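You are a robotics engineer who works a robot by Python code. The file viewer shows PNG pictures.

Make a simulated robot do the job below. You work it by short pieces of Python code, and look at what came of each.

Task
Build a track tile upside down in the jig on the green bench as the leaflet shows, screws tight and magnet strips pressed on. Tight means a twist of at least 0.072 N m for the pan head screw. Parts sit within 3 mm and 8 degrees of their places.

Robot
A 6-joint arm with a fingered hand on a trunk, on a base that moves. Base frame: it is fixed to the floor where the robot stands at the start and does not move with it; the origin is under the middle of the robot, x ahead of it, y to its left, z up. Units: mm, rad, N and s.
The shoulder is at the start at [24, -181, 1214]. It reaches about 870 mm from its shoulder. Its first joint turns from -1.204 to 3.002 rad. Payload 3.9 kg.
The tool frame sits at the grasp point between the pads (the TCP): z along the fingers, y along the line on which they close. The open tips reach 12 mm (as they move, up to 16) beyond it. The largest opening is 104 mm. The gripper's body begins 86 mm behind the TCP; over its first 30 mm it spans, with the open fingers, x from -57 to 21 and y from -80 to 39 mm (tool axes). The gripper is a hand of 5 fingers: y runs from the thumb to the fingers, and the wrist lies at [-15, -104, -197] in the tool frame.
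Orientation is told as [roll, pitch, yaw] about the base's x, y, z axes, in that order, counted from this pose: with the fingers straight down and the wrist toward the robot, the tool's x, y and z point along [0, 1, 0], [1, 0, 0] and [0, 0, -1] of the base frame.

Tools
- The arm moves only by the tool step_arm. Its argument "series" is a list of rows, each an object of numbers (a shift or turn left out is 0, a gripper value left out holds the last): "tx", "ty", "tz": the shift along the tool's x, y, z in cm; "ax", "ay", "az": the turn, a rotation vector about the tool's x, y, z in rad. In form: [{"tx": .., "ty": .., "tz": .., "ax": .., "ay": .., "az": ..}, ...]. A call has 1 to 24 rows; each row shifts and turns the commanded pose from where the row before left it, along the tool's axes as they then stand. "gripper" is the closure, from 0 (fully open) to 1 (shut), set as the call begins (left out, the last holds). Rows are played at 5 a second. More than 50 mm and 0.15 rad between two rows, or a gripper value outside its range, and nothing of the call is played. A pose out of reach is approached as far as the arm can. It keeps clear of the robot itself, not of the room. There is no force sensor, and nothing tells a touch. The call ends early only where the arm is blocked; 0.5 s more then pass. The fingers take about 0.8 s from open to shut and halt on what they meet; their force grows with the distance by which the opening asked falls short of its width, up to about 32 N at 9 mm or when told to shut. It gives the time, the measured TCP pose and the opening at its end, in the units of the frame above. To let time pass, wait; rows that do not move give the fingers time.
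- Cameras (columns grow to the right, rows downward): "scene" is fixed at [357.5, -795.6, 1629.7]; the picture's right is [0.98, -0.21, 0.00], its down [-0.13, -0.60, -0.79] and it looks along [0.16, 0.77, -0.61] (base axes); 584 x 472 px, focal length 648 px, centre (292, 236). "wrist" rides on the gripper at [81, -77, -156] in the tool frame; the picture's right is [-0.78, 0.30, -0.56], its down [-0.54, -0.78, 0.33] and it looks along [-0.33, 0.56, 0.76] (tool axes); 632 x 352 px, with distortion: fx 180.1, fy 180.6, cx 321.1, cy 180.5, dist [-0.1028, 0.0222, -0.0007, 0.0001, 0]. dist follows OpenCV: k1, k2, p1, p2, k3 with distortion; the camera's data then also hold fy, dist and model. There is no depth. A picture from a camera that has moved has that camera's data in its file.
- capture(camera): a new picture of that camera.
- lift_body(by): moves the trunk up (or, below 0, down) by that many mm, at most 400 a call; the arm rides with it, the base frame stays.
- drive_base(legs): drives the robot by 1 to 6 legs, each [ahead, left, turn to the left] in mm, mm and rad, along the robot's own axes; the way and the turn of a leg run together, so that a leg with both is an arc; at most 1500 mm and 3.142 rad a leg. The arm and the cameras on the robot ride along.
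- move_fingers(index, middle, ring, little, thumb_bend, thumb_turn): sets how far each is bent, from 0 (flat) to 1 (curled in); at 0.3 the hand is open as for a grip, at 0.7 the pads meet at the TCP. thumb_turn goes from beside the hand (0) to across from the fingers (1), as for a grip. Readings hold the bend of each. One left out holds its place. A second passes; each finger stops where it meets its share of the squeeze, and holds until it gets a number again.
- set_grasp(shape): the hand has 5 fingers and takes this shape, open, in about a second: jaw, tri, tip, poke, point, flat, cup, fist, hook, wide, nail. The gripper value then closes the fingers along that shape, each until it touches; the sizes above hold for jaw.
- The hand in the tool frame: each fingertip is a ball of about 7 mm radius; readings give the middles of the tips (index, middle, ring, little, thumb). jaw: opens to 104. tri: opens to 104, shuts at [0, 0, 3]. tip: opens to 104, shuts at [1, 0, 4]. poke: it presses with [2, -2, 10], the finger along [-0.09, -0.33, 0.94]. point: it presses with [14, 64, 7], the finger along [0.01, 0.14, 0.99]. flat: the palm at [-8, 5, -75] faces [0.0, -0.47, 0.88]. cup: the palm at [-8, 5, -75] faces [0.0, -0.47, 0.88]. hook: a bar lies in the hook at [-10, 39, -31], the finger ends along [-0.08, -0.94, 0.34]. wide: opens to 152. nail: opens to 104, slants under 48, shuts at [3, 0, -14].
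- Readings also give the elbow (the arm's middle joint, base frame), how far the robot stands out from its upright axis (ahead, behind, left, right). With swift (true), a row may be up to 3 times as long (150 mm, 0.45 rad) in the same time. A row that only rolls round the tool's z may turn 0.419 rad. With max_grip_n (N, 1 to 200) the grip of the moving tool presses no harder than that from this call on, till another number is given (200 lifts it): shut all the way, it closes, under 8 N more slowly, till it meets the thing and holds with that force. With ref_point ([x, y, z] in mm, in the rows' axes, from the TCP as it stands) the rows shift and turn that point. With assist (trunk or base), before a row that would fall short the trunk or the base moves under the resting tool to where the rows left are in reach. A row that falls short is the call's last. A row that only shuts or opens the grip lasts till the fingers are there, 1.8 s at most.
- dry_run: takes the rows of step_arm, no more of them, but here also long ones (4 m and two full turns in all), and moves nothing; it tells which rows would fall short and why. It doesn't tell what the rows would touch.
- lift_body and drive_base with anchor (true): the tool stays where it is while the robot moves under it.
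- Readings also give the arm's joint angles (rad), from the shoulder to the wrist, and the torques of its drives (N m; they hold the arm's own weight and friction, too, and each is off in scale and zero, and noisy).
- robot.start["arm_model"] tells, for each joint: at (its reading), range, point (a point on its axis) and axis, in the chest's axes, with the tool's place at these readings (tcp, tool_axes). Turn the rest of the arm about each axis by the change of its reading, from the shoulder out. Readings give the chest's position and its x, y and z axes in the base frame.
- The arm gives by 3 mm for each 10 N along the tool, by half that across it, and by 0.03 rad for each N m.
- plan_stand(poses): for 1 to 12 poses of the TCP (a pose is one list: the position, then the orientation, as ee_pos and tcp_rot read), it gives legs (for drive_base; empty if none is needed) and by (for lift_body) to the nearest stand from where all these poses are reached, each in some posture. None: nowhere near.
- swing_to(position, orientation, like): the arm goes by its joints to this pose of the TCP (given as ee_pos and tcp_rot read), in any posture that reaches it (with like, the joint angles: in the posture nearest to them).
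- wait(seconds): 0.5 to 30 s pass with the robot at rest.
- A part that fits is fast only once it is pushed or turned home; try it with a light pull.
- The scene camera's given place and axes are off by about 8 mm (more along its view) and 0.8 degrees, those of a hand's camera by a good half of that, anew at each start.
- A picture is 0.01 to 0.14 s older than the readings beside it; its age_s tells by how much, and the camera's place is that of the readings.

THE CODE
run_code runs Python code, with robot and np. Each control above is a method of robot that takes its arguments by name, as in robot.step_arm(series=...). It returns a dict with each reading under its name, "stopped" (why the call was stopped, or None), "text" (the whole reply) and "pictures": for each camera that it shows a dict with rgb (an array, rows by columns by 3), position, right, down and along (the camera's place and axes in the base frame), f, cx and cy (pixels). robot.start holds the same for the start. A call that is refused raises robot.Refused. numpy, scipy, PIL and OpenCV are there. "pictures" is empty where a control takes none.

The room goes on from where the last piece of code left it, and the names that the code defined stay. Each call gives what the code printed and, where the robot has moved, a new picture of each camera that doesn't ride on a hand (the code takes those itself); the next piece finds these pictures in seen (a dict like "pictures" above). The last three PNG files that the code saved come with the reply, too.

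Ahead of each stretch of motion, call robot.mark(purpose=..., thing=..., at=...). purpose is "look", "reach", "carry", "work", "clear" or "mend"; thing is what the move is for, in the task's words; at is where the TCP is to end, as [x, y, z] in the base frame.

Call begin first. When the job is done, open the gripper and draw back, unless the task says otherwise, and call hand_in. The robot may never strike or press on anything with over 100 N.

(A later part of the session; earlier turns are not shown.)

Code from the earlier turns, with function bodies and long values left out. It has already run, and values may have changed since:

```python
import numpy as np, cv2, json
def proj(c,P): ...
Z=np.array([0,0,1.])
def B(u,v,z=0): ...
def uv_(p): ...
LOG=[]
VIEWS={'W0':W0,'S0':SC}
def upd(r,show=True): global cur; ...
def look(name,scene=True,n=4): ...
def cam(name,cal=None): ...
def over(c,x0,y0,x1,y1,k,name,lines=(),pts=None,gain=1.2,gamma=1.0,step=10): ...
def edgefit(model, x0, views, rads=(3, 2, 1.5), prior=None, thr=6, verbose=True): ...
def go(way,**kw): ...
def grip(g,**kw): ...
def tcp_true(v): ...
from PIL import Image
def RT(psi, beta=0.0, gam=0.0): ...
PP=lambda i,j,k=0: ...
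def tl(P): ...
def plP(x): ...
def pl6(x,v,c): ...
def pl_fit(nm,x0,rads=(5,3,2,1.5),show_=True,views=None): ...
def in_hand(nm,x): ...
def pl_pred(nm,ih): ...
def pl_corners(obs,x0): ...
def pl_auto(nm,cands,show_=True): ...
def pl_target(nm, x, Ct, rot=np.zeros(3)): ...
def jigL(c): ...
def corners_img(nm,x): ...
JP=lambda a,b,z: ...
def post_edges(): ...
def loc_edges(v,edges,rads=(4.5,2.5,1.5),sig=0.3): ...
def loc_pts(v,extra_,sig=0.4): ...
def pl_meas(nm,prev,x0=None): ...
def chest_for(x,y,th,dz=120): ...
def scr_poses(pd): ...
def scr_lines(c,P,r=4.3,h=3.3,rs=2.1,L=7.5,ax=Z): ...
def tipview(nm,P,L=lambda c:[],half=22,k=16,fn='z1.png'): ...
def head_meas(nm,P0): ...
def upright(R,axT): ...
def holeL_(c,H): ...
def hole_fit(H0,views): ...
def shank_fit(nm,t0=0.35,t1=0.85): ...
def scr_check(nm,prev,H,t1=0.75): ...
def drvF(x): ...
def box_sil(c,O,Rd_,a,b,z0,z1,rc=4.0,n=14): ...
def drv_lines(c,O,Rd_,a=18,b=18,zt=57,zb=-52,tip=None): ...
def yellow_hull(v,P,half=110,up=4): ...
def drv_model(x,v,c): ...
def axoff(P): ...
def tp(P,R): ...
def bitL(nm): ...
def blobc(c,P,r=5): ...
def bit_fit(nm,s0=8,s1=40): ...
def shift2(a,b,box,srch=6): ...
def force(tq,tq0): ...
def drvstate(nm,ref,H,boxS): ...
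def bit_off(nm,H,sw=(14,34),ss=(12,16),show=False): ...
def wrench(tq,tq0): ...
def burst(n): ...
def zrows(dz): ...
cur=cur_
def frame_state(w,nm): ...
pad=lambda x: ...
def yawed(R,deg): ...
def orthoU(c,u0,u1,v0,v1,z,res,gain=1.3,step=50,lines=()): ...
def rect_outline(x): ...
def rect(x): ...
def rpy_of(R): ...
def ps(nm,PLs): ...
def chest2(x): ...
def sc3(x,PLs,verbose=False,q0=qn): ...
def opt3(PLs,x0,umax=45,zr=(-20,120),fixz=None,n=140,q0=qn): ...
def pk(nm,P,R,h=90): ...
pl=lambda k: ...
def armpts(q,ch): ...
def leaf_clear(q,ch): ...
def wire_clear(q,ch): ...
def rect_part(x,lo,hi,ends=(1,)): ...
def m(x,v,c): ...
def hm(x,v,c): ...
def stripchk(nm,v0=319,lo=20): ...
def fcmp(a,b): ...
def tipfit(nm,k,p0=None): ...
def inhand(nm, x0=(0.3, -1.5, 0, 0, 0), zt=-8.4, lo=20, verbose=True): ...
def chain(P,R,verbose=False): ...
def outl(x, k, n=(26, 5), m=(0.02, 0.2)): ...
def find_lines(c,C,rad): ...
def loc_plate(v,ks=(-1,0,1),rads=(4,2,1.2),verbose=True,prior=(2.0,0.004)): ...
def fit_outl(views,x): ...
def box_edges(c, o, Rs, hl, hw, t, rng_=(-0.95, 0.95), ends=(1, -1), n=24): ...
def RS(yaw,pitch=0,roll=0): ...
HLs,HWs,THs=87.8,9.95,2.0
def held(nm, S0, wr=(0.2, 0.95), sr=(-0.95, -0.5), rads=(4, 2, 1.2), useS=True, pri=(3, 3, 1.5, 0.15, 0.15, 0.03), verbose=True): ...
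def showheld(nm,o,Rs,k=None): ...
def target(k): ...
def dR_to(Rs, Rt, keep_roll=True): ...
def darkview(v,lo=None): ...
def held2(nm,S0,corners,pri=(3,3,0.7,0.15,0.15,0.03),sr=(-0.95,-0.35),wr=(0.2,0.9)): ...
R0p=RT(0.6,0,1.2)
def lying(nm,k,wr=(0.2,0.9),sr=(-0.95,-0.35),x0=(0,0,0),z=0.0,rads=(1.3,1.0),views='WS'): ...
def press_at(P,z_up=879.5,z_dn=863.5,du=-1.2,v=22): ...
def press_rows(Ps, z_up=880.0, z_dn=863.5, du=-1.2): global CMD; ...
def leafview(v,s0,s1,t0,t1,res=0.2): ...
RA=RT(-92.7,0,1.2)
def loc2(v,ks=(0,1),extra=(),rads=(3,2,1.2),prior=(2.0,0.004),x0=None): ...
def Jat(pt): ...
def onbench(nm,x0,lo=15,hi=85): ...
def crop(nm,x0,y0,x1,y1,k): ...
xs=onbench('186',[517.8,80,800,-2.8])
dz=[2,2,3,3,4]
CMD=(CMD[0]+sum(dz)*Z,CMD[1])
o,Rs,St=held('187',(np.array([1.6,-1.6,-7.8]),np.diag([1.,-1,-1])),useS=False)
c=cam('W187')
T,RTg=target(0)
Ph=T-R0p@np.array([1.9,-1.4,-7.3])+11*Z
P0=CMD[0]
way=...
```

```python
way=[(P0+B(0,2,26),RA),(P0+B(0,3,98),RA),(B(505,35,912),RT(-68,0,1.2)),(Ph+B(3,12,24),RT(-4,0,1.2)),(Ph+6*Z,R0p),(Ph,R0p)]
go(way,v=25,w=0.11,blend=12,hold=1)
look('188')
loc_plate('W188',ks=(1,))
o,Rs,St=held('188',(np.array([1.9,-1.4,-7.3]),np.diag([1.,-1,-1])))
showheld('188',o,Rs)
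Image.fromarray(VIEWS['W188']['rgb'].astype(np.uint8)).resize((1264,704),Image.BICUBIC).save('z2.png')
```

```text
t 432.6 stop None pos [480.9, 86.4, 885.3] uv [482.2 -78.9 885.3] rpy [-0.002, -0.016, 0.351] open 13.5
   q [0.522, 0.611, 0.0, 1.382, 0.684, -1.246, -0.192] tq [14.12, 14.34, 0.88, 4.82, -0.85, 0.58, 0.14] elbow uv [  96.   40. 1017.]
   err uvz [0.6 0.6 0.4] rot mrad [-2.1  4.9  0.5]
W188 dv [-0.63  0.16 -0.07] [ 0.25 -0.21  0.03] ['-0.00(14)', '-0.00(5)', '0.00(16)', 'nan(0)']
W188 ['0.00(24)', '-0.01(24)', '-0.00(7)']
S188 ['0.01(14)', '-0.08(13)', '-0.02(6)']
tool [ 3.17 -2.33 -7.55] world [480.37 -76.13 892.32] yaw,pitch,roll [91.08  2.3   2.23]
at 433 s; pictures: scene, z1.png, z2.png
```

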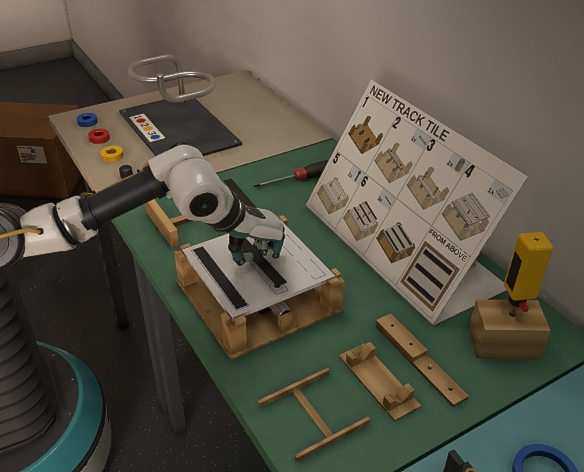

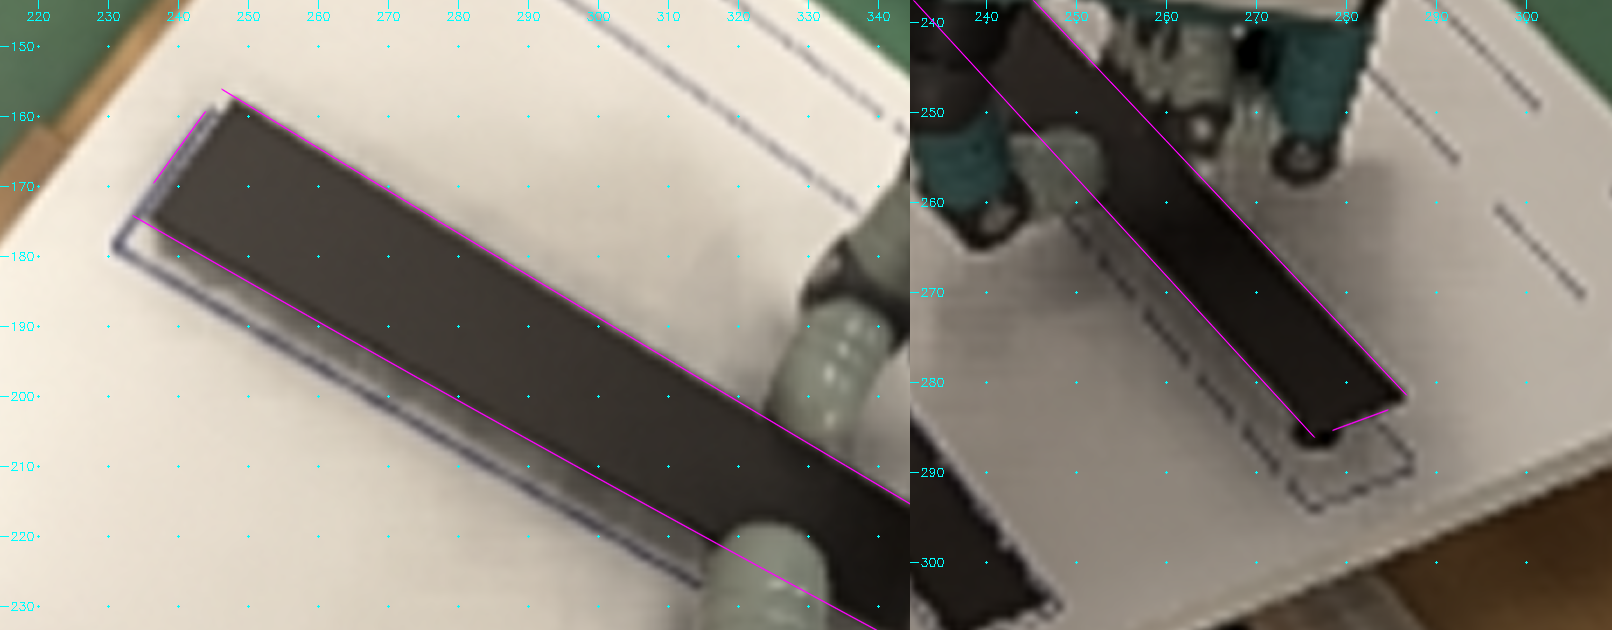

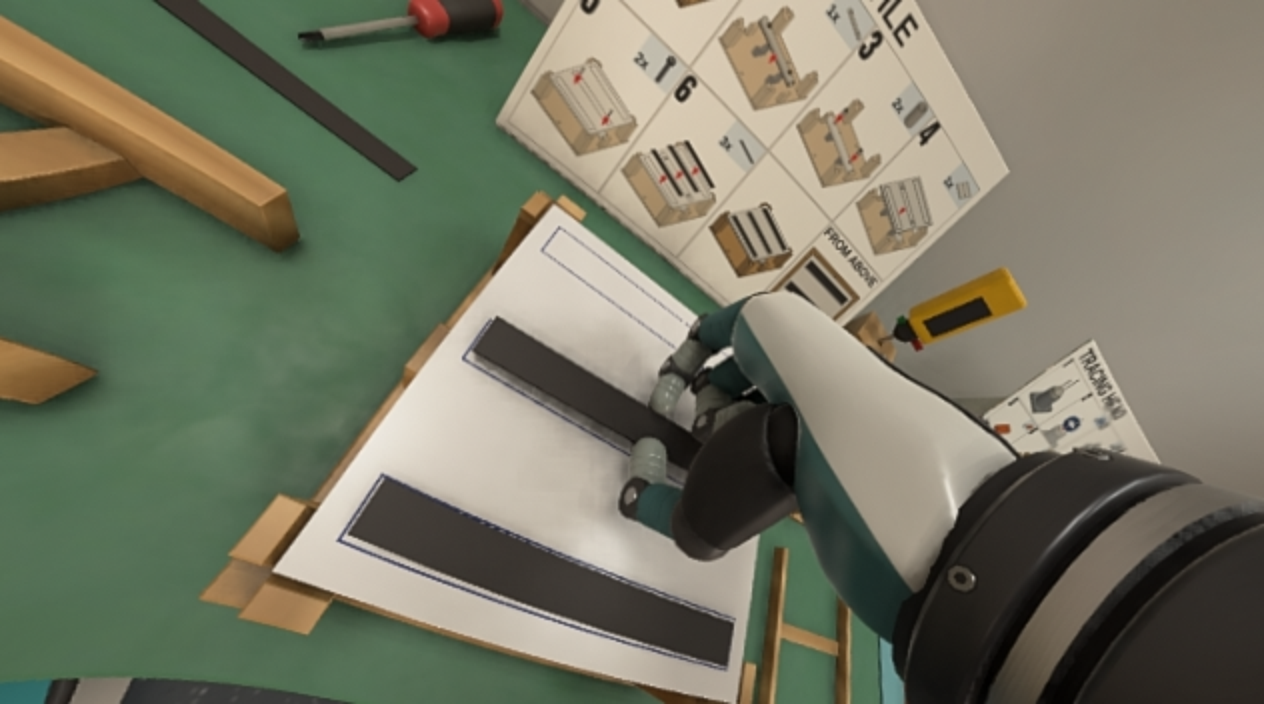

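```python
St2=(St[0]-np.array([2.0,0,0]),St[1])
o,Rs,St=held('188',St2,rads=(1.2,1.0,1.0))
showheld('188',o,Rs)
print('to target',uv_(T-o).round(2))
```

```text
W188 ['0.00(24)', '-0.00(24)', '0.00(7)']
S188 ['0.06(14)', '-0.10(13)', '-0.04(6)']
tool [ 1.2  -2.93 -8.73] world [479.78 -78.09 893.5 ] yaw,pitch,roll [90.76  2.84  2.86]
to target [  0.24   0.49 -12.3 ]
at 433 s; pictures: z1.png
```

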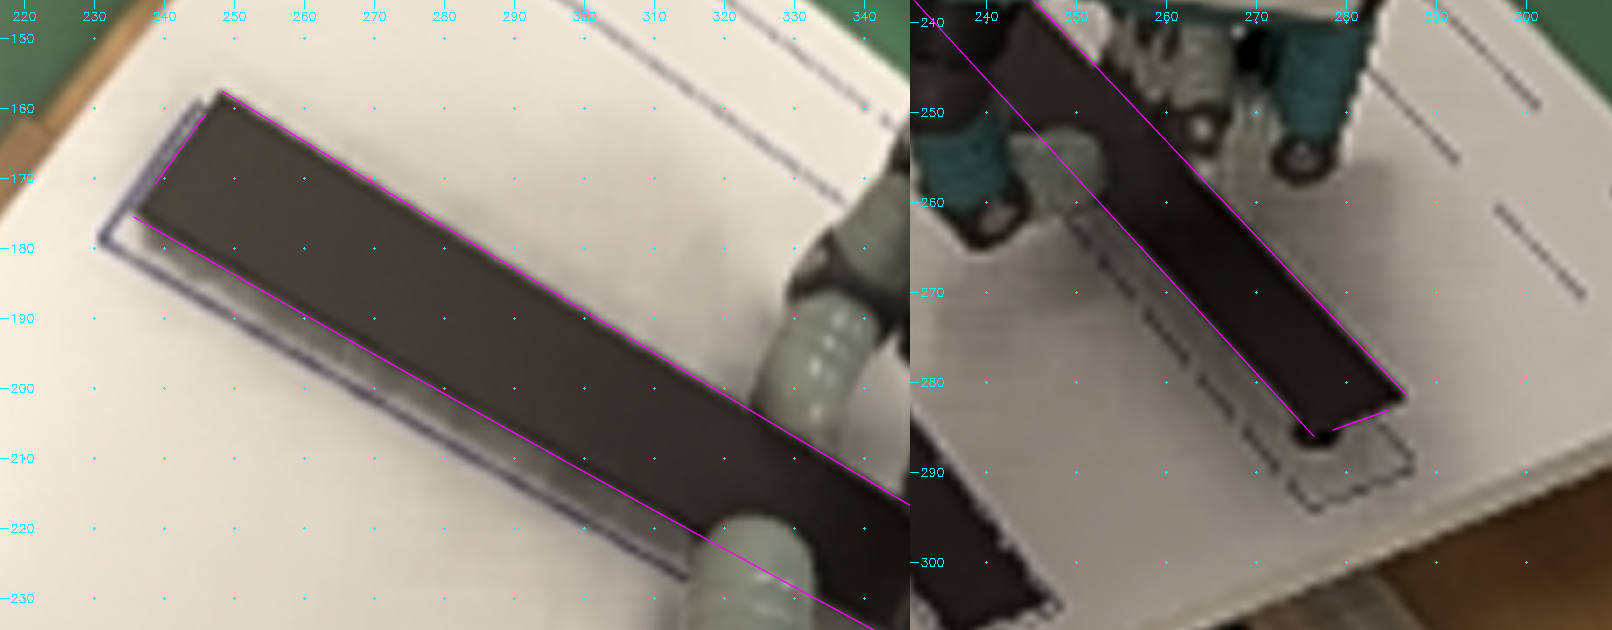

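```python
tqh=cur['joint torques']
Pd=CMD[0]+B(-0.5,0.1,0);Pd[2]=873.3
robot.mark(purpose='carry',thing='magnet strip',at=[float(x) for x in Pd])
go([(Pd+4*Z,R0p),(Pd,R0p)],v=4,blend=1,hold=1)
print(force(cur['joint torques'],tqh)[0])
look('189')
loc_plate('W189',ks=(1,))
x,o,Rs=lying('189',0)
showheld('189',o,Rs)
```

```text
t 433.9 stop None pos [481.5, 86.0, 874.5] uv [482.6 -79.5 874.5] rpy [-0.001, -0.02, 0.353] open 13.6
   q [0.515, 0.602, 0.0, 1.358, 0.682, -1.222, -0.206] tq [12.77, 12.22, 0.96, 4.19, -0.81, 0.54, 0.12] elbow uv [  94.   39. 1013.]
   err uvz [ 1.5 -0.1  1.2] rot mrad [-1.   0.9  2.5]
[-2.29 -1.22  3.83]
W189 dv [ 0.44 -0.56  0.4 ] [-0.28 -0.2   0.03] ['0.00(15)', '-0.02(5)', '-0.00(14)', 'nan(0)']
W189 ['-0.00(24)', '-0.00(24)', '0.09(7)']
S189 ['-0.01(14)', '-0.16(14)', '-0.60(7)']
lying du,dv,yaw [ 0.6  -0.21  0.06]
at 434 s; pictures: scene, z1.png
```

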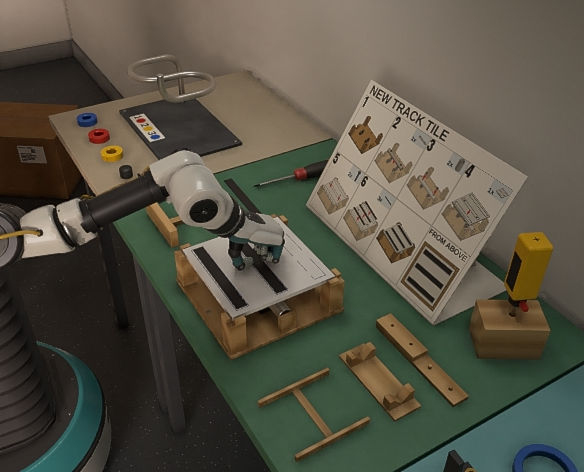

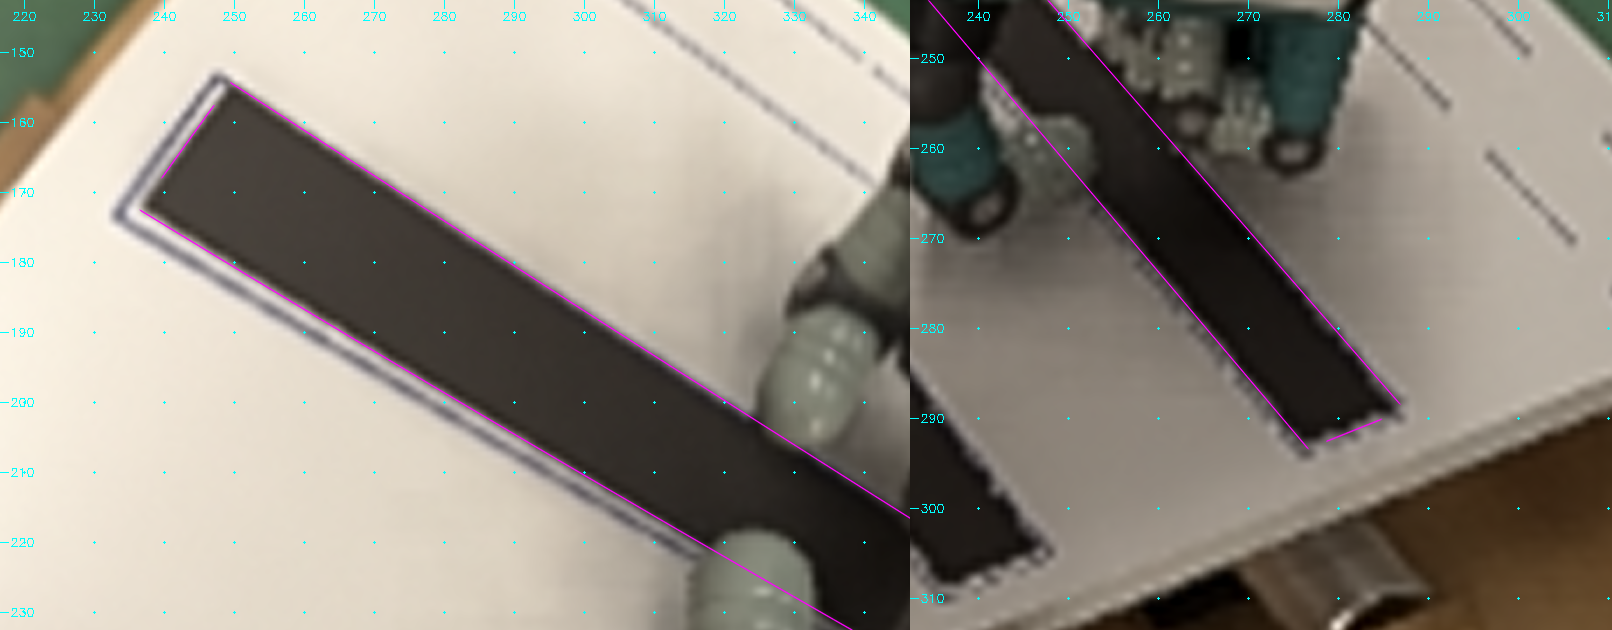

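```python
robot.mark(purpose='clear',thing='magnet strip',at=[float(x) for x in CMD[0]+8*Z])
grip(0.765,n=2)
Pu=T-R0p@np.array([3,-1,0.])+B(-0.6,0,0);Pu[2]=881
go([(CMD[0]+7*Z,R0p),(Pu,R0p)],v=6,blend=1)
robot.mark(purpose='work',thing='magnet strip',at=[float(x) for x in Pu-8*Z])
grip(1.0,max_grip_n=24,n=2)
look('190')
loc_plate('W190',ks=(1,))
x,o,Rs=lying('190',0)
showheld('190',o,Rs)
p,R=tcp_true('W190');print('strip top in tool',R.T@(o+2*Z-p))
```

```text
t 435.5 stop None pos [479.6, 86.8, 873.0] uv [481.1 -78.1 873. ] rpy [0.0, -0.017, 0.353] open 24.9
   q [0.513, 0.602, 0.0, 1.36, 0.682, -1.222, -0.204] tq [12.17, 13.07, 0.96, 4.07, -0.88, 0.39, 0.12] elbow uv [  94.   39. 1013.]
   tips [[2.8, 20.2, -13.5], [-7.8, -3.5, -48.7], [-25.9, -7.3, -55.8], [-36.9, -7.6, -62.5], [2.9, -19.4, -15.3]] [0.71, 0.94, 0.96, 0.97, 0.5, 1.0]
t 436.6 stop None pos [481.7, 85.2, 880.9] uv [482.5 -80.3 880.9] rpy [0.0, -0.017, 0.353] open 24.6
   q [0.515, 0.613, 0.0, 1.375, 0.689, -1.236, -0.197] tq [12.97, 14.82, 0.9, 5.39, -0.83, 0.56, 0.17] elbow uv [  93.   35. 1015.]
   err uvz [ 2.1  0.3 -0.1] rot mrad [-0.   3.9  2.5]
t 439.0 stop None pos [481.4, 85.1, 880.8] uv [482.2 -80.3 880.8] rpy [0.0, -0.017, 0.353] open 0.0
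   q [0.515, 0.613, 0.0, 1.377, 0.689, -1.236, -0.195] tq [13.63, 14.21, 0.95, 5.06, -0.94, 0.65, 0.18] elbow uv [  93.   35. 1015.]
   tips [[3.6, 2.9, -14.7], [-8.9, -3.5, -49.1], [-25.1, -6.4, -56.0], [-35.8, -7.8, -63.1], [2.4, -7.0, -14.8]] [0.77, 0.94, 0.96, 0.97, 0.51, 1.0]
W190 dv [-0.3  -0.16  0.37] [-0.17 -0.63  0.35] ['0.00(15)', '0.00(5)', '-0.01(15)', 'nan(0)']
W190 ['-0.01(24)', '-0.01(24)', '0.12(7)']
S190 ['-0.01(14)', '-0.21(14)', '-0.59(7)']
lying du,dv,yaw [ 0.57 -0.3   0.04]
strip top in tool [ 2.9   0.09 -1.89]
at 439 s; pictures: scene, z1.png
```

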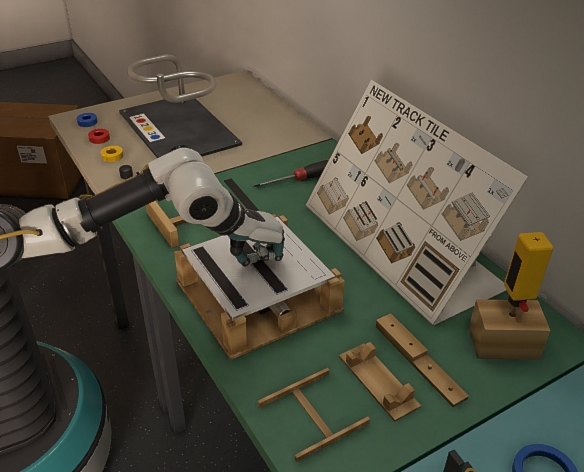

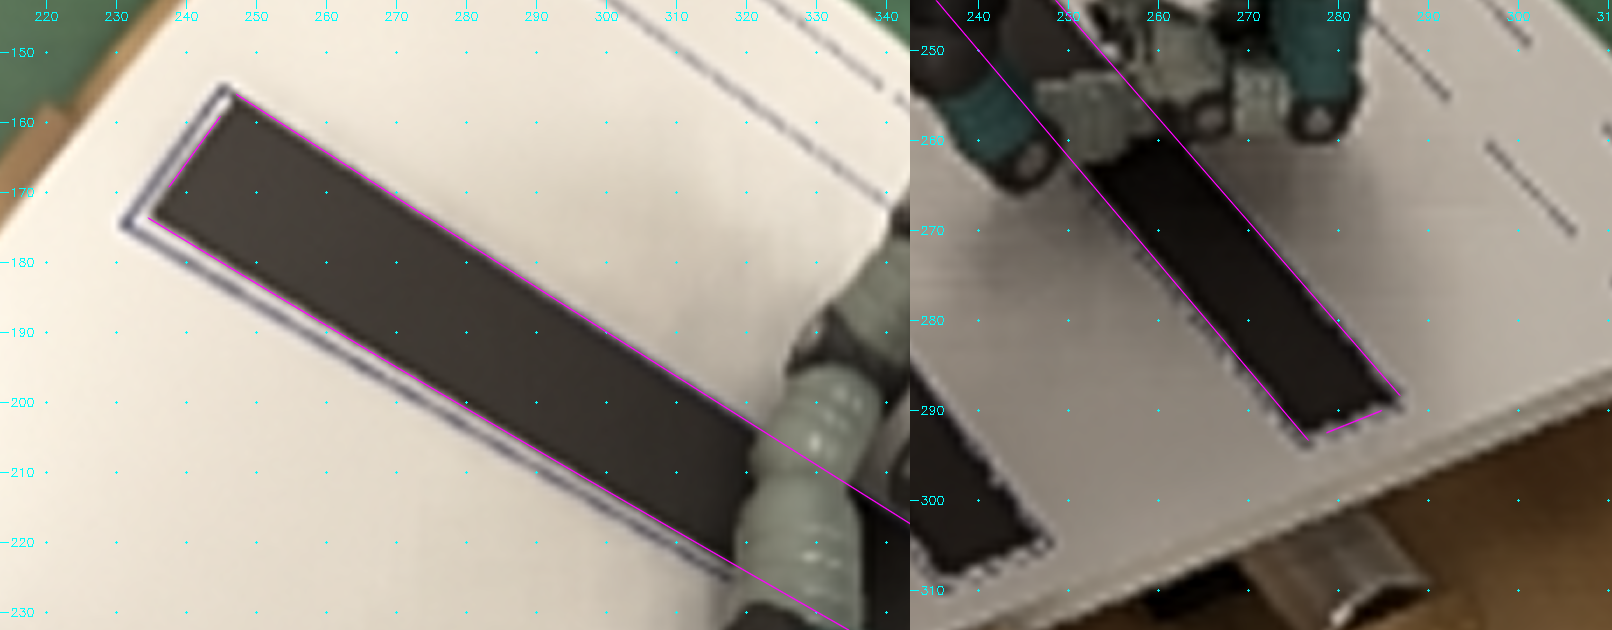

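```python
for l in LOG:
    if l['time']>385 and l['time']<415: print(l['time'],uv_(np.array(l['ee_pos'])).round(1),l['tcp_rot'],l['opening'],l['fingertips'][0],l['fingertips'][4],l['joint torques'])
ks=[k for k,v in VIEWS.items() if k[0]=='S' and 'read' in v and 395<v['read']['time']<415];print([(k,VIEWS[k]['read']['time']) for k in ks])
```

```text
385.1 [404.5 -77.9 884.4] [0.091, -0.016, 0.343] 13.4 [3.4, 13.9, -12.7] [1.7, -16.2, -15.3] [10.27, 18.52, 0.79, 3.36, -1.23, 0.66, 0.15]
386.0 [406.5 -78.  874.9] [0.082, -0.018, 0.327] 13.4 [3.4, 13.9, -12.7] [1.7, -16.2, -15.3] [9.67, 17.95, 1.05, 3.67, -1.2, 0.76, 0.1]
386.7 [406.2 -77.7 873.1] [0.082, -0.018, 0.327] 13.5 [3.4, 13.9, -12.7] [1.7, -16.2, -15.3] [9.27, 15.42, 0.84, 3.53, -0.28, 0.64, 0.18]
388.2 [407.2 -76.9 874.8] [0.083, -0.018, 0.326] 24.5 [1.7, 20.2, -13.8] [1.7, -21.0, -15.6] [8.87, 17.11, 0.89, 3.32, -0.92, 0.56, 0.15]
389.7 [405.3 -80.7 883.3] [0.001, -0.022, 0.351] 24.5 [1.7, 20.2, -13.8] [1.7, -21.0, -15.6] [9.32, 18.92, 0.79, 3.78, -1.1, 0.65, 0.17]
390.6 [406.4 -80.4 882.5] [0.004, -0.024, 0.35] 11.5 [3.9, 9.1, -12.3] [2.2, -18.0, -15.1] [9.52, 18.0, 0.84, 3.75, -1.2, 0.67, 0.16]
392.5 [407.  -81.5 873.3] [-0.001, -0.036, 0.351] 0.1 [4.9, 4.3, -15.7] [3.8, -6.6, -17.5] [3.32, 11.92, 0.84, 0.19, -0.32, -0.96, -0.02]
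394.9 [ 406.1 -148.2  873.6] [-0.003, -0.036, 0.353] 0.1 [5.3, 2.4, -14.8] [3.3, -7.3, -16.3] [2.79, 13.47, 0.84, -0.55, -0.6, -0.77, -0.02]
397.6 [402.5 -12.4 874.5] [-0.005, -0.039, 0.352] 0.1 [5.3, 2.4, -14.8] [3.3, -7.3, -16.3] [0.85, 8.4, 0.91, -1.51, 0.7, -1.2, 0.0]
399.3 [403.4 -11.9 879. ] [0.0, -0.026, 0.352] 0.1 [4.9, 3.3, -13.3] [2.5, -5.9, -15.0] [8.89, 15.41, 0.8, 4.22, -1.16, 0.69, 0.21]
401.1 [405.7 -19.5 873.3] [-0.002, -0.028, 0.352] 24.3 [2.1, 20.2, -13.9] [1.5, -20.6, -15.3] [7.46, 13.73, 0.93, 3.27, -0.78, 0.26, 0.12]
401.9 [398.4 -19.5 872.8] [0.0, -0.024, 0.35] 24.8 [2.1, 20.2, -13.9] [1.5, -20.6, -15.3] [6.58, 14.01, 0.86, 2.76, -0.71, 0.04, 0.15]
402.8 [403.2 -20.5 872.2] [-0.002, -0.023, 0.35] 24.5 [2.1, 20.2, -13.9] [1.5, -20.6, -15.3] [7.29, 13.22, 0.88, 3.02, -0.74, 0.25, 0.12]
403.6 [407.8 -19.2 872.3] [0.0, -0.022, 0.348] 24.5 [2.1, 20.2, -13.9] [1.5, -20.6, -15.3] [7.25, 13.02, 0.96, 3.11, -0.7, 0.24, 0.11]
404.2 [410.3 -19.8 873.4] [-0.001, -0.024, 0.351] 24.5 [2.1, 20.2, -13.9] [1.5, -20.6, -15.3] [7.62, 13.11, 1.01, 3.16, -0.74, 0.26, 0.1]
405.2 [408.3 -18.7 880.5] [-0.002, -0.02, 0.352] 24.4 [2.1, 20.3, -13.0] [1.5, -20.6, -15.3] [9.89, 14.41, 0.94, 3.88, -1.28, 0.75, 0.15]
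406.9 [406.7 -82.2 880.1] [0.0, -0.021, 0.353] 0.0 [4.2, 3.7, -13.8] [2.7, -9.8, -14.7] [9.54, 17.69, 0.91, 3.77, -1.33, 0.65, 0.2]
409.5 [407.1 -83.6 872.1] [-0.005, -0.046, 0.352] 1.1 [4.6, 4.2, -16.2] [3.1, -5.8, -17.6] [-6.07, 5.11, 0.89, -4.39, 0.75, -3.42, -0.19]
410.6 [406.2 -81.1 876.9] [0.001, -0.023, 0.351] 0.0 [5.6, 3.1, -13.8] [2.8, -5.8, -15.4] [9.91, 17.61, 0.68, 3.94, -1.28, 0.61, 0.11]
412.9 [406.  -80.4 873.2] [-0.001, -0.024, 0.351] 25.2 [2.5, 20.2, -13.9] [2.8, -20.2, -15.7] [7.75, 15.78, 0.92, 2.85, -0.62, 0.31, 0.1]
413.7 [402.  -81.3 872.8] [0.001, -0.024, 0.351] 25.1 [2.5, 20.2, -13.9] [2.4, -20.2, -15.9] [7.13, 15.38, 0.92, 2.7, -0.59, 0.2, 0.1]
414.2 [401.6 -81.8 873.8] [-0.001, -0.024, 0.35] 25.3 [2.5, 20.2, -13.9] [1.7, -20.3, -14.3] [6.87, 15.58, 0.96, 3.14, -0.37, -0.01, 0.16]
414.8 [404.6 -81.6 873.7] [0.001, -0.022, 0.35] 24.9 [3.3, 19.1, -14.0] [1.7, -20.3, -14.3] [8.28, 16.51, 1.08, 3.28, -0.81, 0.45, 0.13]
[('S170', 397.6), ('S171', 401.1), ('S172', 401.9), ('S173', 402.8), ('S174', 403.6), ('S175', 404.2), ('S176', 406.9), ('S177', 409.5), ('S178', 413.7), ('S179', 414.2), ('S180', 414.2)]
at 439 s; pictures: none, as the robot has not moved
```

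```python
tqh=cur['joint torques']
go([(Pu+B(0.5,0,-7),R0p),(Pu+B(-3.5,-1,-26),R0p)],v=5,blend=1,hold=4)
print(cur['fingertips'],force(cur['joint torques'],tqh)[0])
look('191')
loc_plate('W191',ks=(1,))
x,o,Rs=lying('191',0)
showheld('191',o,Rs)
p,R=tcp_true('W191');print('strip top in tool',R.T@(o+2*Z-p))
```

```text
t 441.5 stop None pos [480.9, 84.2, 873.3] uv [481.5 -81.  873.3] rpy [-0.001, -0.045, 0.353] open 0.0
   q [0.504, 0.613, 0.0, 1.351, 0.703, -1.182, -0.216] tq [-1.75, 6.58, 0.92, -4.45, -0.96, -2.53, -0.21] elbow uv [  91.   33. 1014.]
   err uvz [ 4.5  0.6 18.3] rot mrad [ -0.7 -24.1   2.5]
[[4.2, 4.4, -15.2], [-8.9, -2.1, -59.4], [-24.6, -4.2, -65.9], [-37.2, -5.8, -70.7], [1.8, -4.9, -15.8]] [-0.03 -0.57 28.02]
W191 dv [-0.58  0.58 -0.22] [-1.24 -0.59  1.4 ] ['0.00(14)', '-0.00(5)', '0.00(16)', 'nan(0)']
W191 ['0.09(24)', '-0.01(24)', '0.11(7)']
S191 ['-0.00(13)', '-0.10(14)', '-0.20(7)']
lying du,dv,yaw [ 0.6  -0.29  0.01]
strip top in tool [ 3.23 -0.43 -8.66]
at 442 s; pictures: scene, z1.png
```

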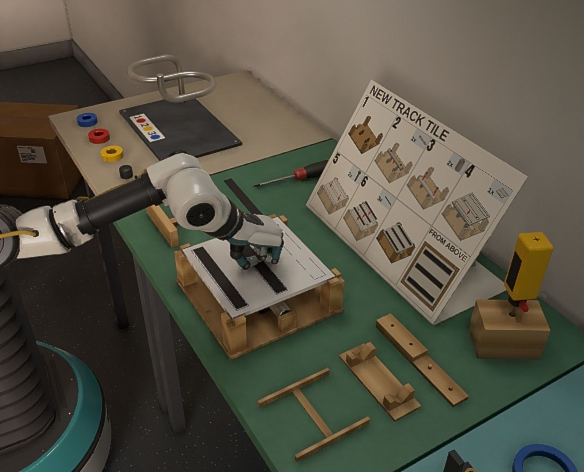

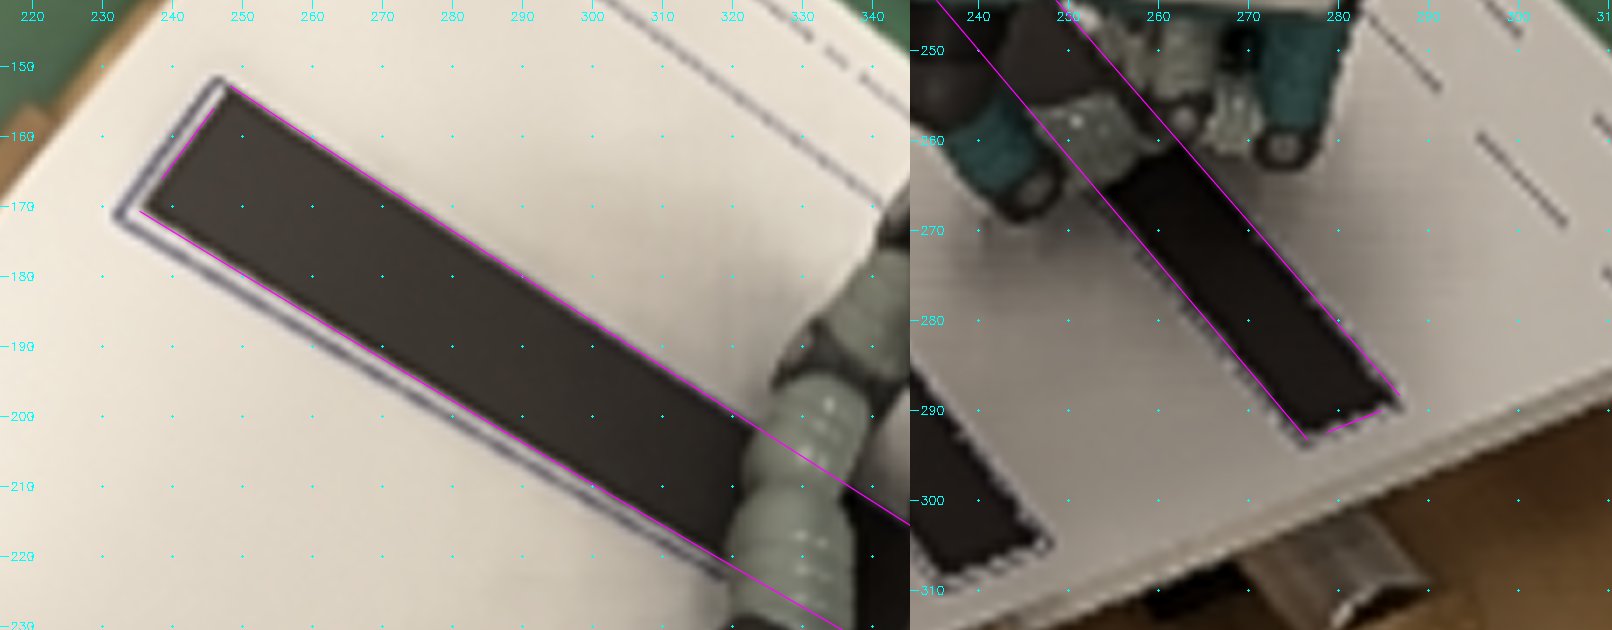

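```python
go([(Pu+B(-4.8,-1,-33),R0p)],v=4,hold=6)
print(cur['fingertips'],force(cur['joint torques'],tqh)[0])
look('192')
loc_plate('W192',ks=(1,))
x,o,Rs=lying('192',0)
p,R=tcp_true('W192');print('strip top in tool',R.T@(o+2*Z-p))
```

```text
t 443.6 stop None pos [480.6, 84.6, 873.3] uv [481.3 -80.5 873.3] rpy [-0.004, -0.053, 0.354] open 1.6
   q [0.501, 0.613, 0.0, 1.346, 0.705, -1.169, -0.22] tq [-6.3, 3.52, 0.86, -7.22, -0.74, -3.54, -0.31] elbow uv [  91.   33. 1014.]
   err uvz [ 5.7  1.1 25.3] rot mrad [ -3.6 -32.1   3.4]
[[5.2, 4.5, -16.2], [-8.9, -2.1, -59.4], [-24.6, -4.2, -65.9], [-37.2, -5.8, -70.7], [3.1, -6.2, -16.3]] [-0.65 -1.7  36.69]
W192 dv [ 0.11 -0.5  -0.08] [-1.78 -0.44  1.23] ['0.02(14)', '0.02(5)', '-0.01(14)', 'nan(0)']
W192 ['0.10(24)', '-0.10(24)', '0.03(7)']
S192 ['0.10(13)', '-0.09(14)', '-0.19(7)']
lying du,dv,yaw [ 0.75 -0.34 -0.09]
strip top in tool [  3.8   -0.61 -10.33]
at 444 s; pictures: scene
```

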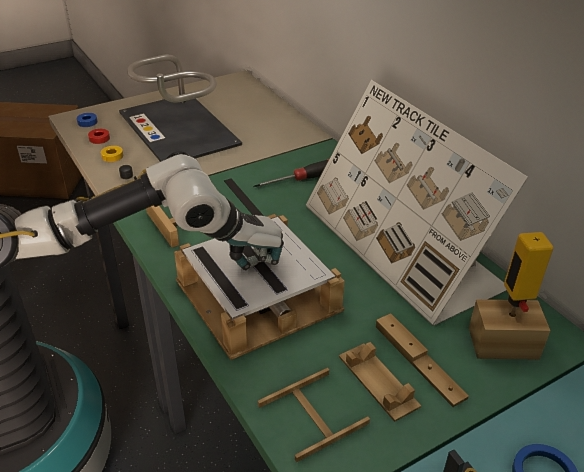

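```python
robot.mark(purpose='work',thing='magnet strip (light pull to check)',at=[float(x) for x in B(476.5,-80.5,873)])
go([(Pu+B(0.5,0,-7),R0p),(Pu+B(0,0,-1),R0p)],v=10,blend=1,show=False)
grip(0.765,n=1)
Pn=Pu+B(-0.8,0,0);Pn[2]=873.0
go([(Pn,R0p)],v=5)
look('193');loc_plate('W193',ks=(1,));x,o,Rs=lying('193',0)
p,R=tcp_true('W193');st=R.T@(o-p);print('strip in tool',st)
```

```text
t 446.7 stop None pos [479.8, 84.2, 878.6] uv [480.4 -80.6 878.6] rpy [-0.001, -0.018, 0.352] open 24.5
   q [0.511, 0.613, 0.0, 1.375, 0.691, -1.232, -0.197] tq [13.81, 13.64, 0.91, 5.07, -0.94, 0.64, 0.16] elbow uv [  94.   37. 1015.]
   tips [[2.3, 20.3, -14.0], [-8.8, -4.0, -47.5], [-25.2, -5.6, -56.1], [-36.1, -8.4, -62.0], [2.0, -19.7, -14.9]] [0.71, 0.93, 0.96, 0.96, 0.5, 1.0]
t 447.8 stop None pos [480.3, 86.0, 873.3] uv [481.5 -79.1 873.3] rpy [0.0, -0.019, 0.353] open 24.5
   q [0.508, 0.607, 0.0, 1.365, 0.688, -1.218, -0.202] tq [11.91, 12.46, 0.77, 4.17, -0.78, 0.35, 0.16] elbow uv [  92.   37. 1011.]
   err uvz [1.8 1.5 0.3] rot mrad [-0.   1.9  2.5]
W193 dv [ 0.08 -0.27  0.42] [ 0.27 -0.25 -0.08] ['-0.00(14)', '0.02(5)', '0.01(15)', 'nan(0)']
W193 ['0.10(24)', '-0.10(24)', '0.09(7)']
S193 ['-0.01(14)', '-0.11(14)', '-0.50(7)']
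lying du,dv,yaw [ 0.73 -0.34  0.  ]
strip in tool [ 2.58 -0.09 -7.48]
at 448 s; pictures: scene
```

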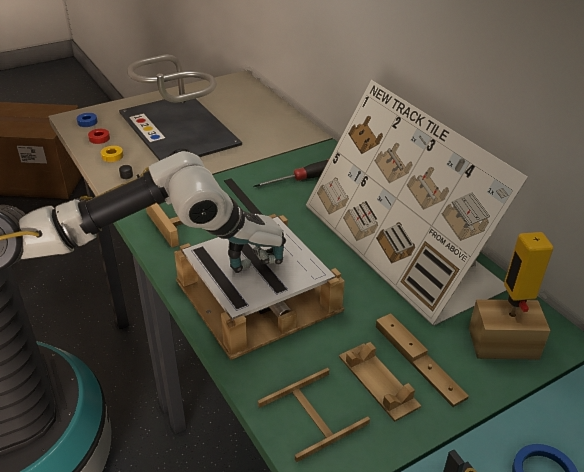

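```python
tqn=cur['joint torques']
go([(Pn+B(-5.3,0,0),R0p)],v=3,hold=1)
print(cur['fingertips'],cur['bend'],force(cur['joint torques'],tqn)[0])
look('194');loc_plate('W194',ks=(1,));x,o,Rs=lying('194',0)
p,R=tcp_true('W194');st=R.T@(o-p);print('strip in tool',st)
showheld('194',o,Rs)
```

```text
t 448.9 stop None pos [475.5, 82.1, 872.5] uv [475.7 -81.2 872.5] rpy [0.0, -0.019, 0.353] open 25.6
   q [0.487, 0.625, 0.0, 1.388, 0.703, -1.216, -0.192] tq [10.66, 12.88, 0.95, 3.62, -0.66, -0.06, 0.12] elbow uv [  84.   35. 1013.]
   err uvz [ 1.3 -0.6 -0.5] rot mrad [-0.   1.9  2.5]
[[1.5, 20.8, -13.9], [-9.4, -3.1, -47.2], [-25.2, -7.1, -55.4], [-36.6, -7.7, -61.8], [2.0, -19.7, -14.9]] [0.71, 0.93, 0.95, 0.96, 0.5, 1.0] [2.72 0.   0.39]
W194 dv [ 0.18  0.97 -0.31] [-1.7  -0.07  1.44] ['-0.01(14)', '0.02(5)', '0.00(15)', 'nan(0)']
W194 ['0.17(24)', '-0.12(24)', '0.09(7)']
S194 ['0.00(14)', '-0.11(14)', '-0.50(7)']
lying du,dv,yaw [ 0.91 -0.33 -0.1 ]
strip in tool [ 4.03  5.09 -7.77]
at 449 s; pictures: scene, z1.png
```

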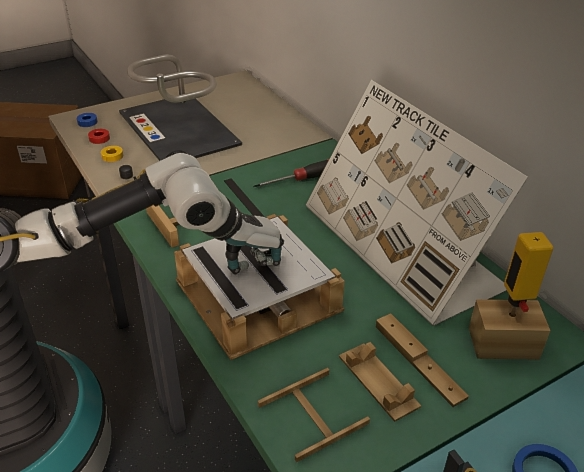

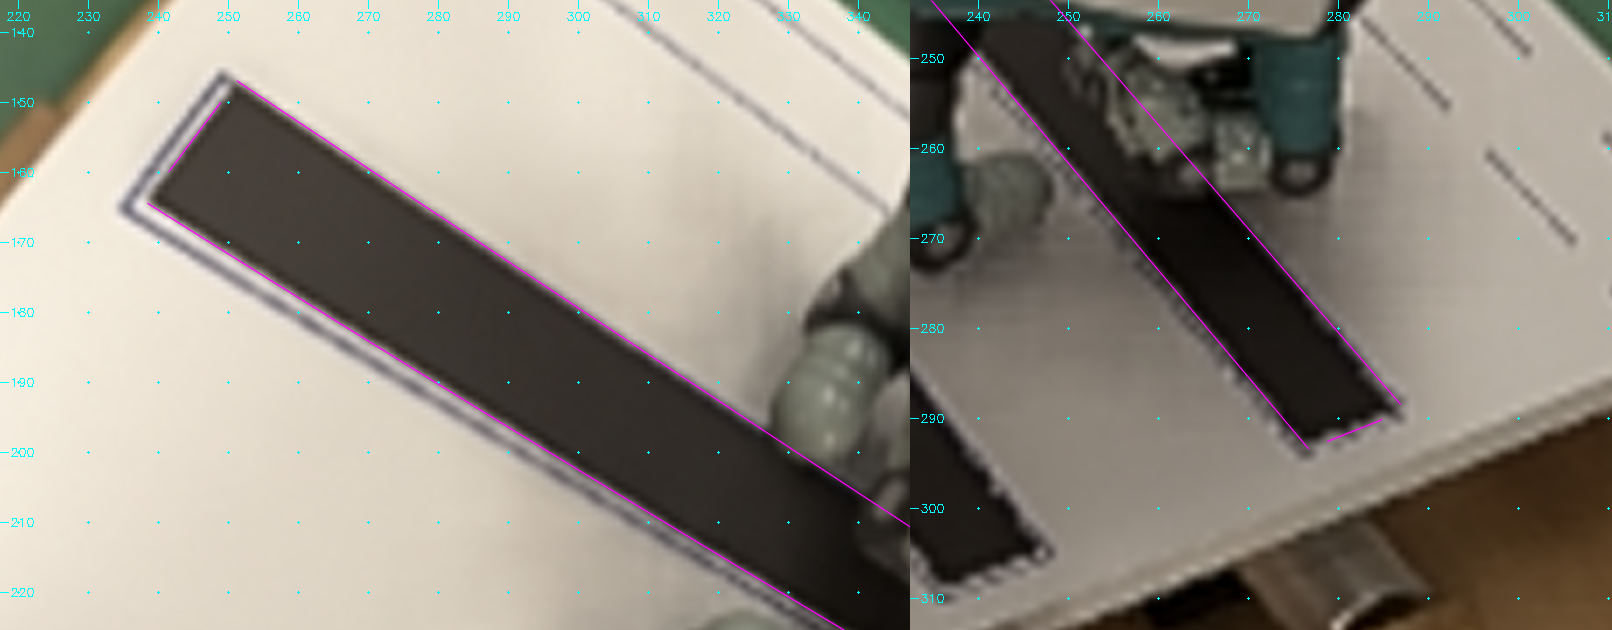

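```python
xB=edgefit(lambda x,v,c:rect_part(np.r_[x[0],x[1],801.3,x[2],88.3,10.4],-80,60,ends=(-1,)),[600.1,213.3,88.4],['W188','S188'],rads=(3,2,1.2),thr=4);print(xB)
RB=RT(xB[2]-90,0,1.2)
PBh=B(xB[0],xB[1],0)-RB@np.array([2,-1.3,0]);PBh[2]=803
P0=CMD[0]
way=[(P0+B(6,0,16),R0p),(P0+B(20,30,42),R0p),(B(575,130,905),RB),(PBh+28*Z,RB),(PBh,RB)]
go(way,v=45,w=0.14,blend=25,dry=True)
```

```text
W188 ['-0.18(23)', '0.22(23)', '0.07(6)']
S188 ['-0.10(24)', '0.29(16)', '-0.64(4)']
[599.94 213.13  88.7 ]
[482. -77. 891.] [ 0.52  0.62  1.39  0.7  -1.25 -0.18] e0.0 sv81 elbow [  94.   34. 1017.]
[496. -47. 912.] [ 0.56  0.55  1.45  0.61 -1.33 -0.13] e0.0 sv87 elbow [ 111.   52. 1013.]
[513.  -9. 913.] [ 0.59  0.45  1.46  0.5  -1.36 -0.11] e0.0 sv95 elbow [ 128.   82. 1003.]
[530.  29. 911.] [ 0.62  0.33  1.45  0.38 -1.38 -0.09] e0.0 sv102 elbow [146. 115. 997.]
[547.  67. 908.] [ 0.65  0.22  1.42  0.26 -1.38 -0.08] e0.0 sv107 elbow [161. 149. 996.]
[564. 106. 906.] [ 0.69  0.12  1.37  0.15 -1.36 -0.07] e0.0 sv109 elbow [175. 183. 998.]
[578. 141. 894.] [ 0.7   0.03  1.3   0.06 -1.3  -0.05] e0.0 sv109 elbow [ 183.  211. 1001.]
[588. 171. 868.] [ 0.7  -0.04  1.21 -0.01 -1.21 -0.03] e0.0 sv105 elbow [ 184.  234. 1001.]
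[598. 201. 840.] [ 0.71 -0.1   1.09 -0.08 -1.1   0.01] e0.0 sv96 elbow [ 187.  253. 1004.]
[601. 211. 816.] [ 0.72 -0.11  1.   -0.1  -1.02  0.02] e0.0 sv88 elbow [ 188.  258. 1005.]
[601. 211. 803.] [ 0.72 -0.11  0.96 -0.1  -0.97  0.03] e0.0 sv85 elbow [ 188.  258. 1005.]
11 every row is in reach
fingertips at the last pose, as now bent (base frame): [[517.0, 408.0, 816.0], [496.0, 390.0, 848.0], [497.0, 373.0, 856.0], [500.0, 362.0, 863.0], [478.0, 395.0, 816.0]]
at 449 s; pictures: scene
```

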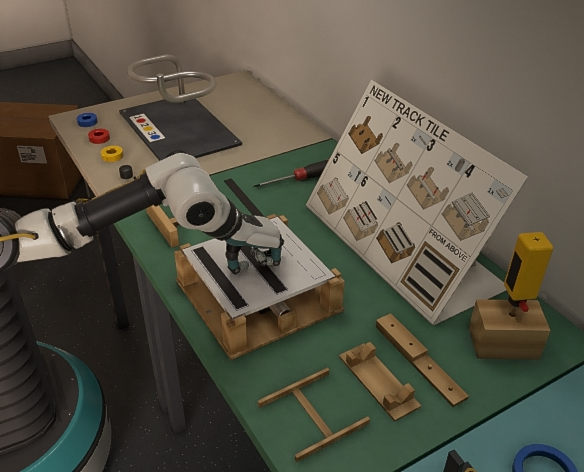

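```python
robot.mark(purpose='clear',thing='magnet strip (middle)',at=[float(x) for x in P0+B(6,0,16)])
go([(P0+B(5,0,2.0),R0p)],v=10,n=1,show=False)
robot.mark(purpose='reach',thing='magnet strip',at=[float(x) for x in PBh-11*Z])
go(way,v=45,w=0.14,blend=25,hold=1)
look('195')
xs=onbench('195',[xB[0],xB[1],800.3,xB[2]])
c=cam('W195')
im=over(c,210,110,410,290,5,'z1.png',[proj(c,C) for C in box_edges(c,B(*xs[:3]),RS(xs[3]),HLs,HWs,THs,(-0.2,0.95),(1,))],gain=1.4)
```

```text
t 452.2 stop None pos [500.3, 400.1, 803.5] uv [605.1 210.4 803.5] rpy [0.002, -0.018, 0.314] open 24.6
   q [0.73, -0.113, 0.0, 0.939, -0.11, -0.972, 0.035] tq [17.6, -1.31, 0.98, 5.69, -1.31, 0.73, 0.18] elbow uv [ 188.  258. 1009.]
   err uvz [ 3.9 -0.7  0.5] rot mrad [ 2.1  2.9 -3.2]
W195 ['0.00(24)', '0.00(24)', '-0.00(7)']
195 strip [598.18 213.83 800.35  88.24] tool [ 1.83 -4.48  1.7 ] tcp [602.6 211.9 802.1]
at 452 s; pictures: scene, z1.png
```

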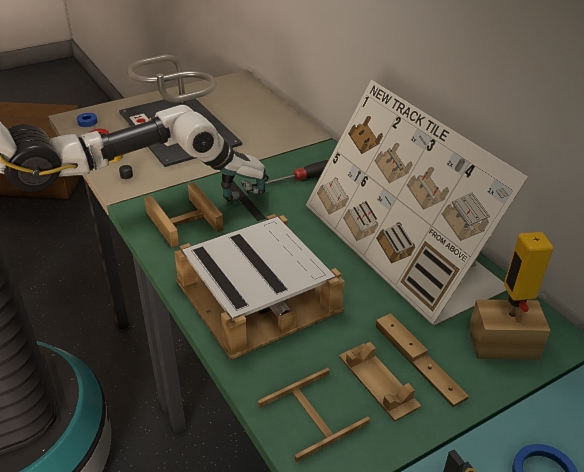

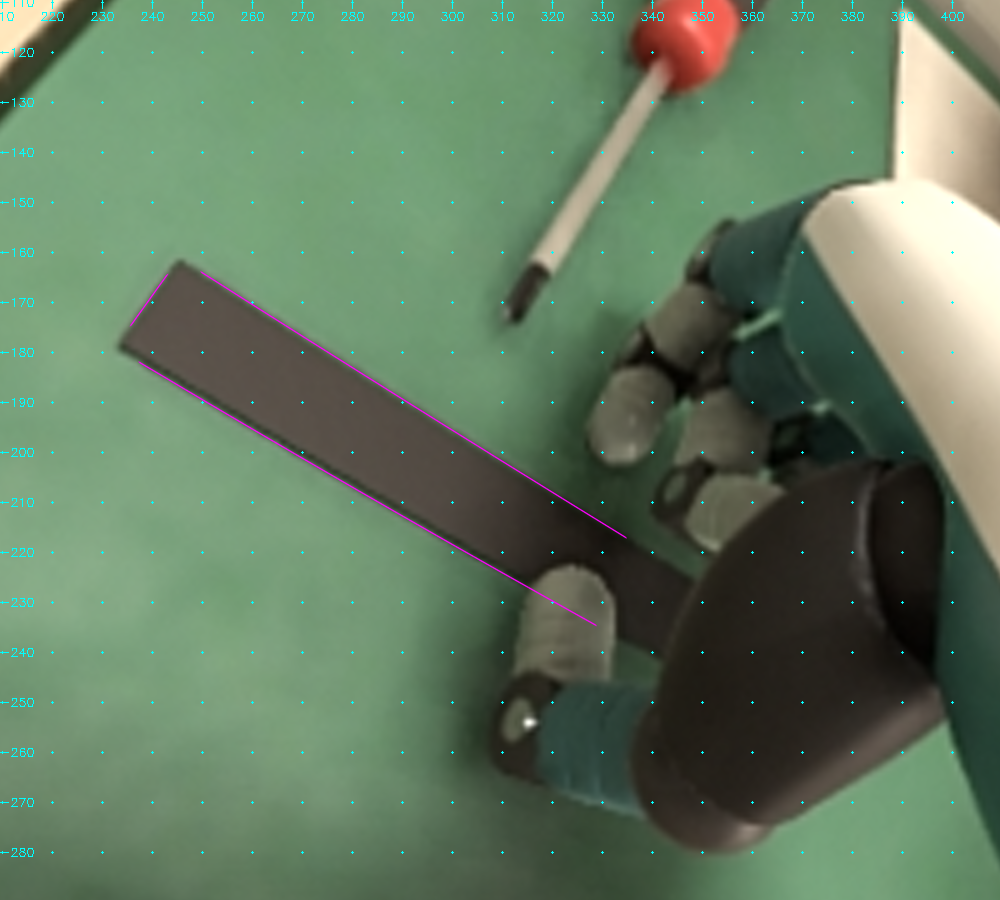

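```python
tq0=cur['joint torques']
RB=RT(-1.6,0,1.2)
P2=CMD[0]+B(-3.3,0,0);P2[2]=790.9
go([(P2+7*Z,RB),(P2,RB)],v=4,blend=1,hold=1)
print(cur['fingertips'],force(cur['joint torques'],tq0)[0])
look('196',scene=False)
xs=onbench('196',xs)
c=cam('W196')
im=over(c,290,170,370,260,10,'z1.png',[proj(c,C) for C in box_edges(c,B(*xs[:3]),RS(xs[3]),HLs,HWs,THs,(-0.2,0.95),(1,))],gain=1.8)
```

```text
t 453.7 stop None pos [495.2, 398.4, 793.5] uv [599.7 210.5 793.5] rpy [0.0, -0.02, 0.313] open 24.4
   q [0.714, -0.112, 0.0, 0.935, -0.108, -0.949, 0.035] tq [15.46, -1.02, 0.89, 4.24, -0.86, 0.18, 0.13] elbow uv [ 186.  256. 1002.]
   err uvz [ 1.8 -0.7  2.6] rot mrad [0.  0.9 0.9]
[[1.7, 19.8, -14.0], [-9.5, -3.3, -46.7], [-25.2, -7.1, -55.4], [-36.2, -7.3, -62.7], [2.0, -19.7, -14.9]] [0.39 0.2  3.2 ]
W196 ['-0.00(24)', '-0.00(24)', '-0.00(7)']
196 strip [599.67 212.78 799.65  88.44] tool [ 2.9  -0.15 -7.72] tcp [599.9 209.9 791.9]
at 454 s; pictures: scene, z1.png
```

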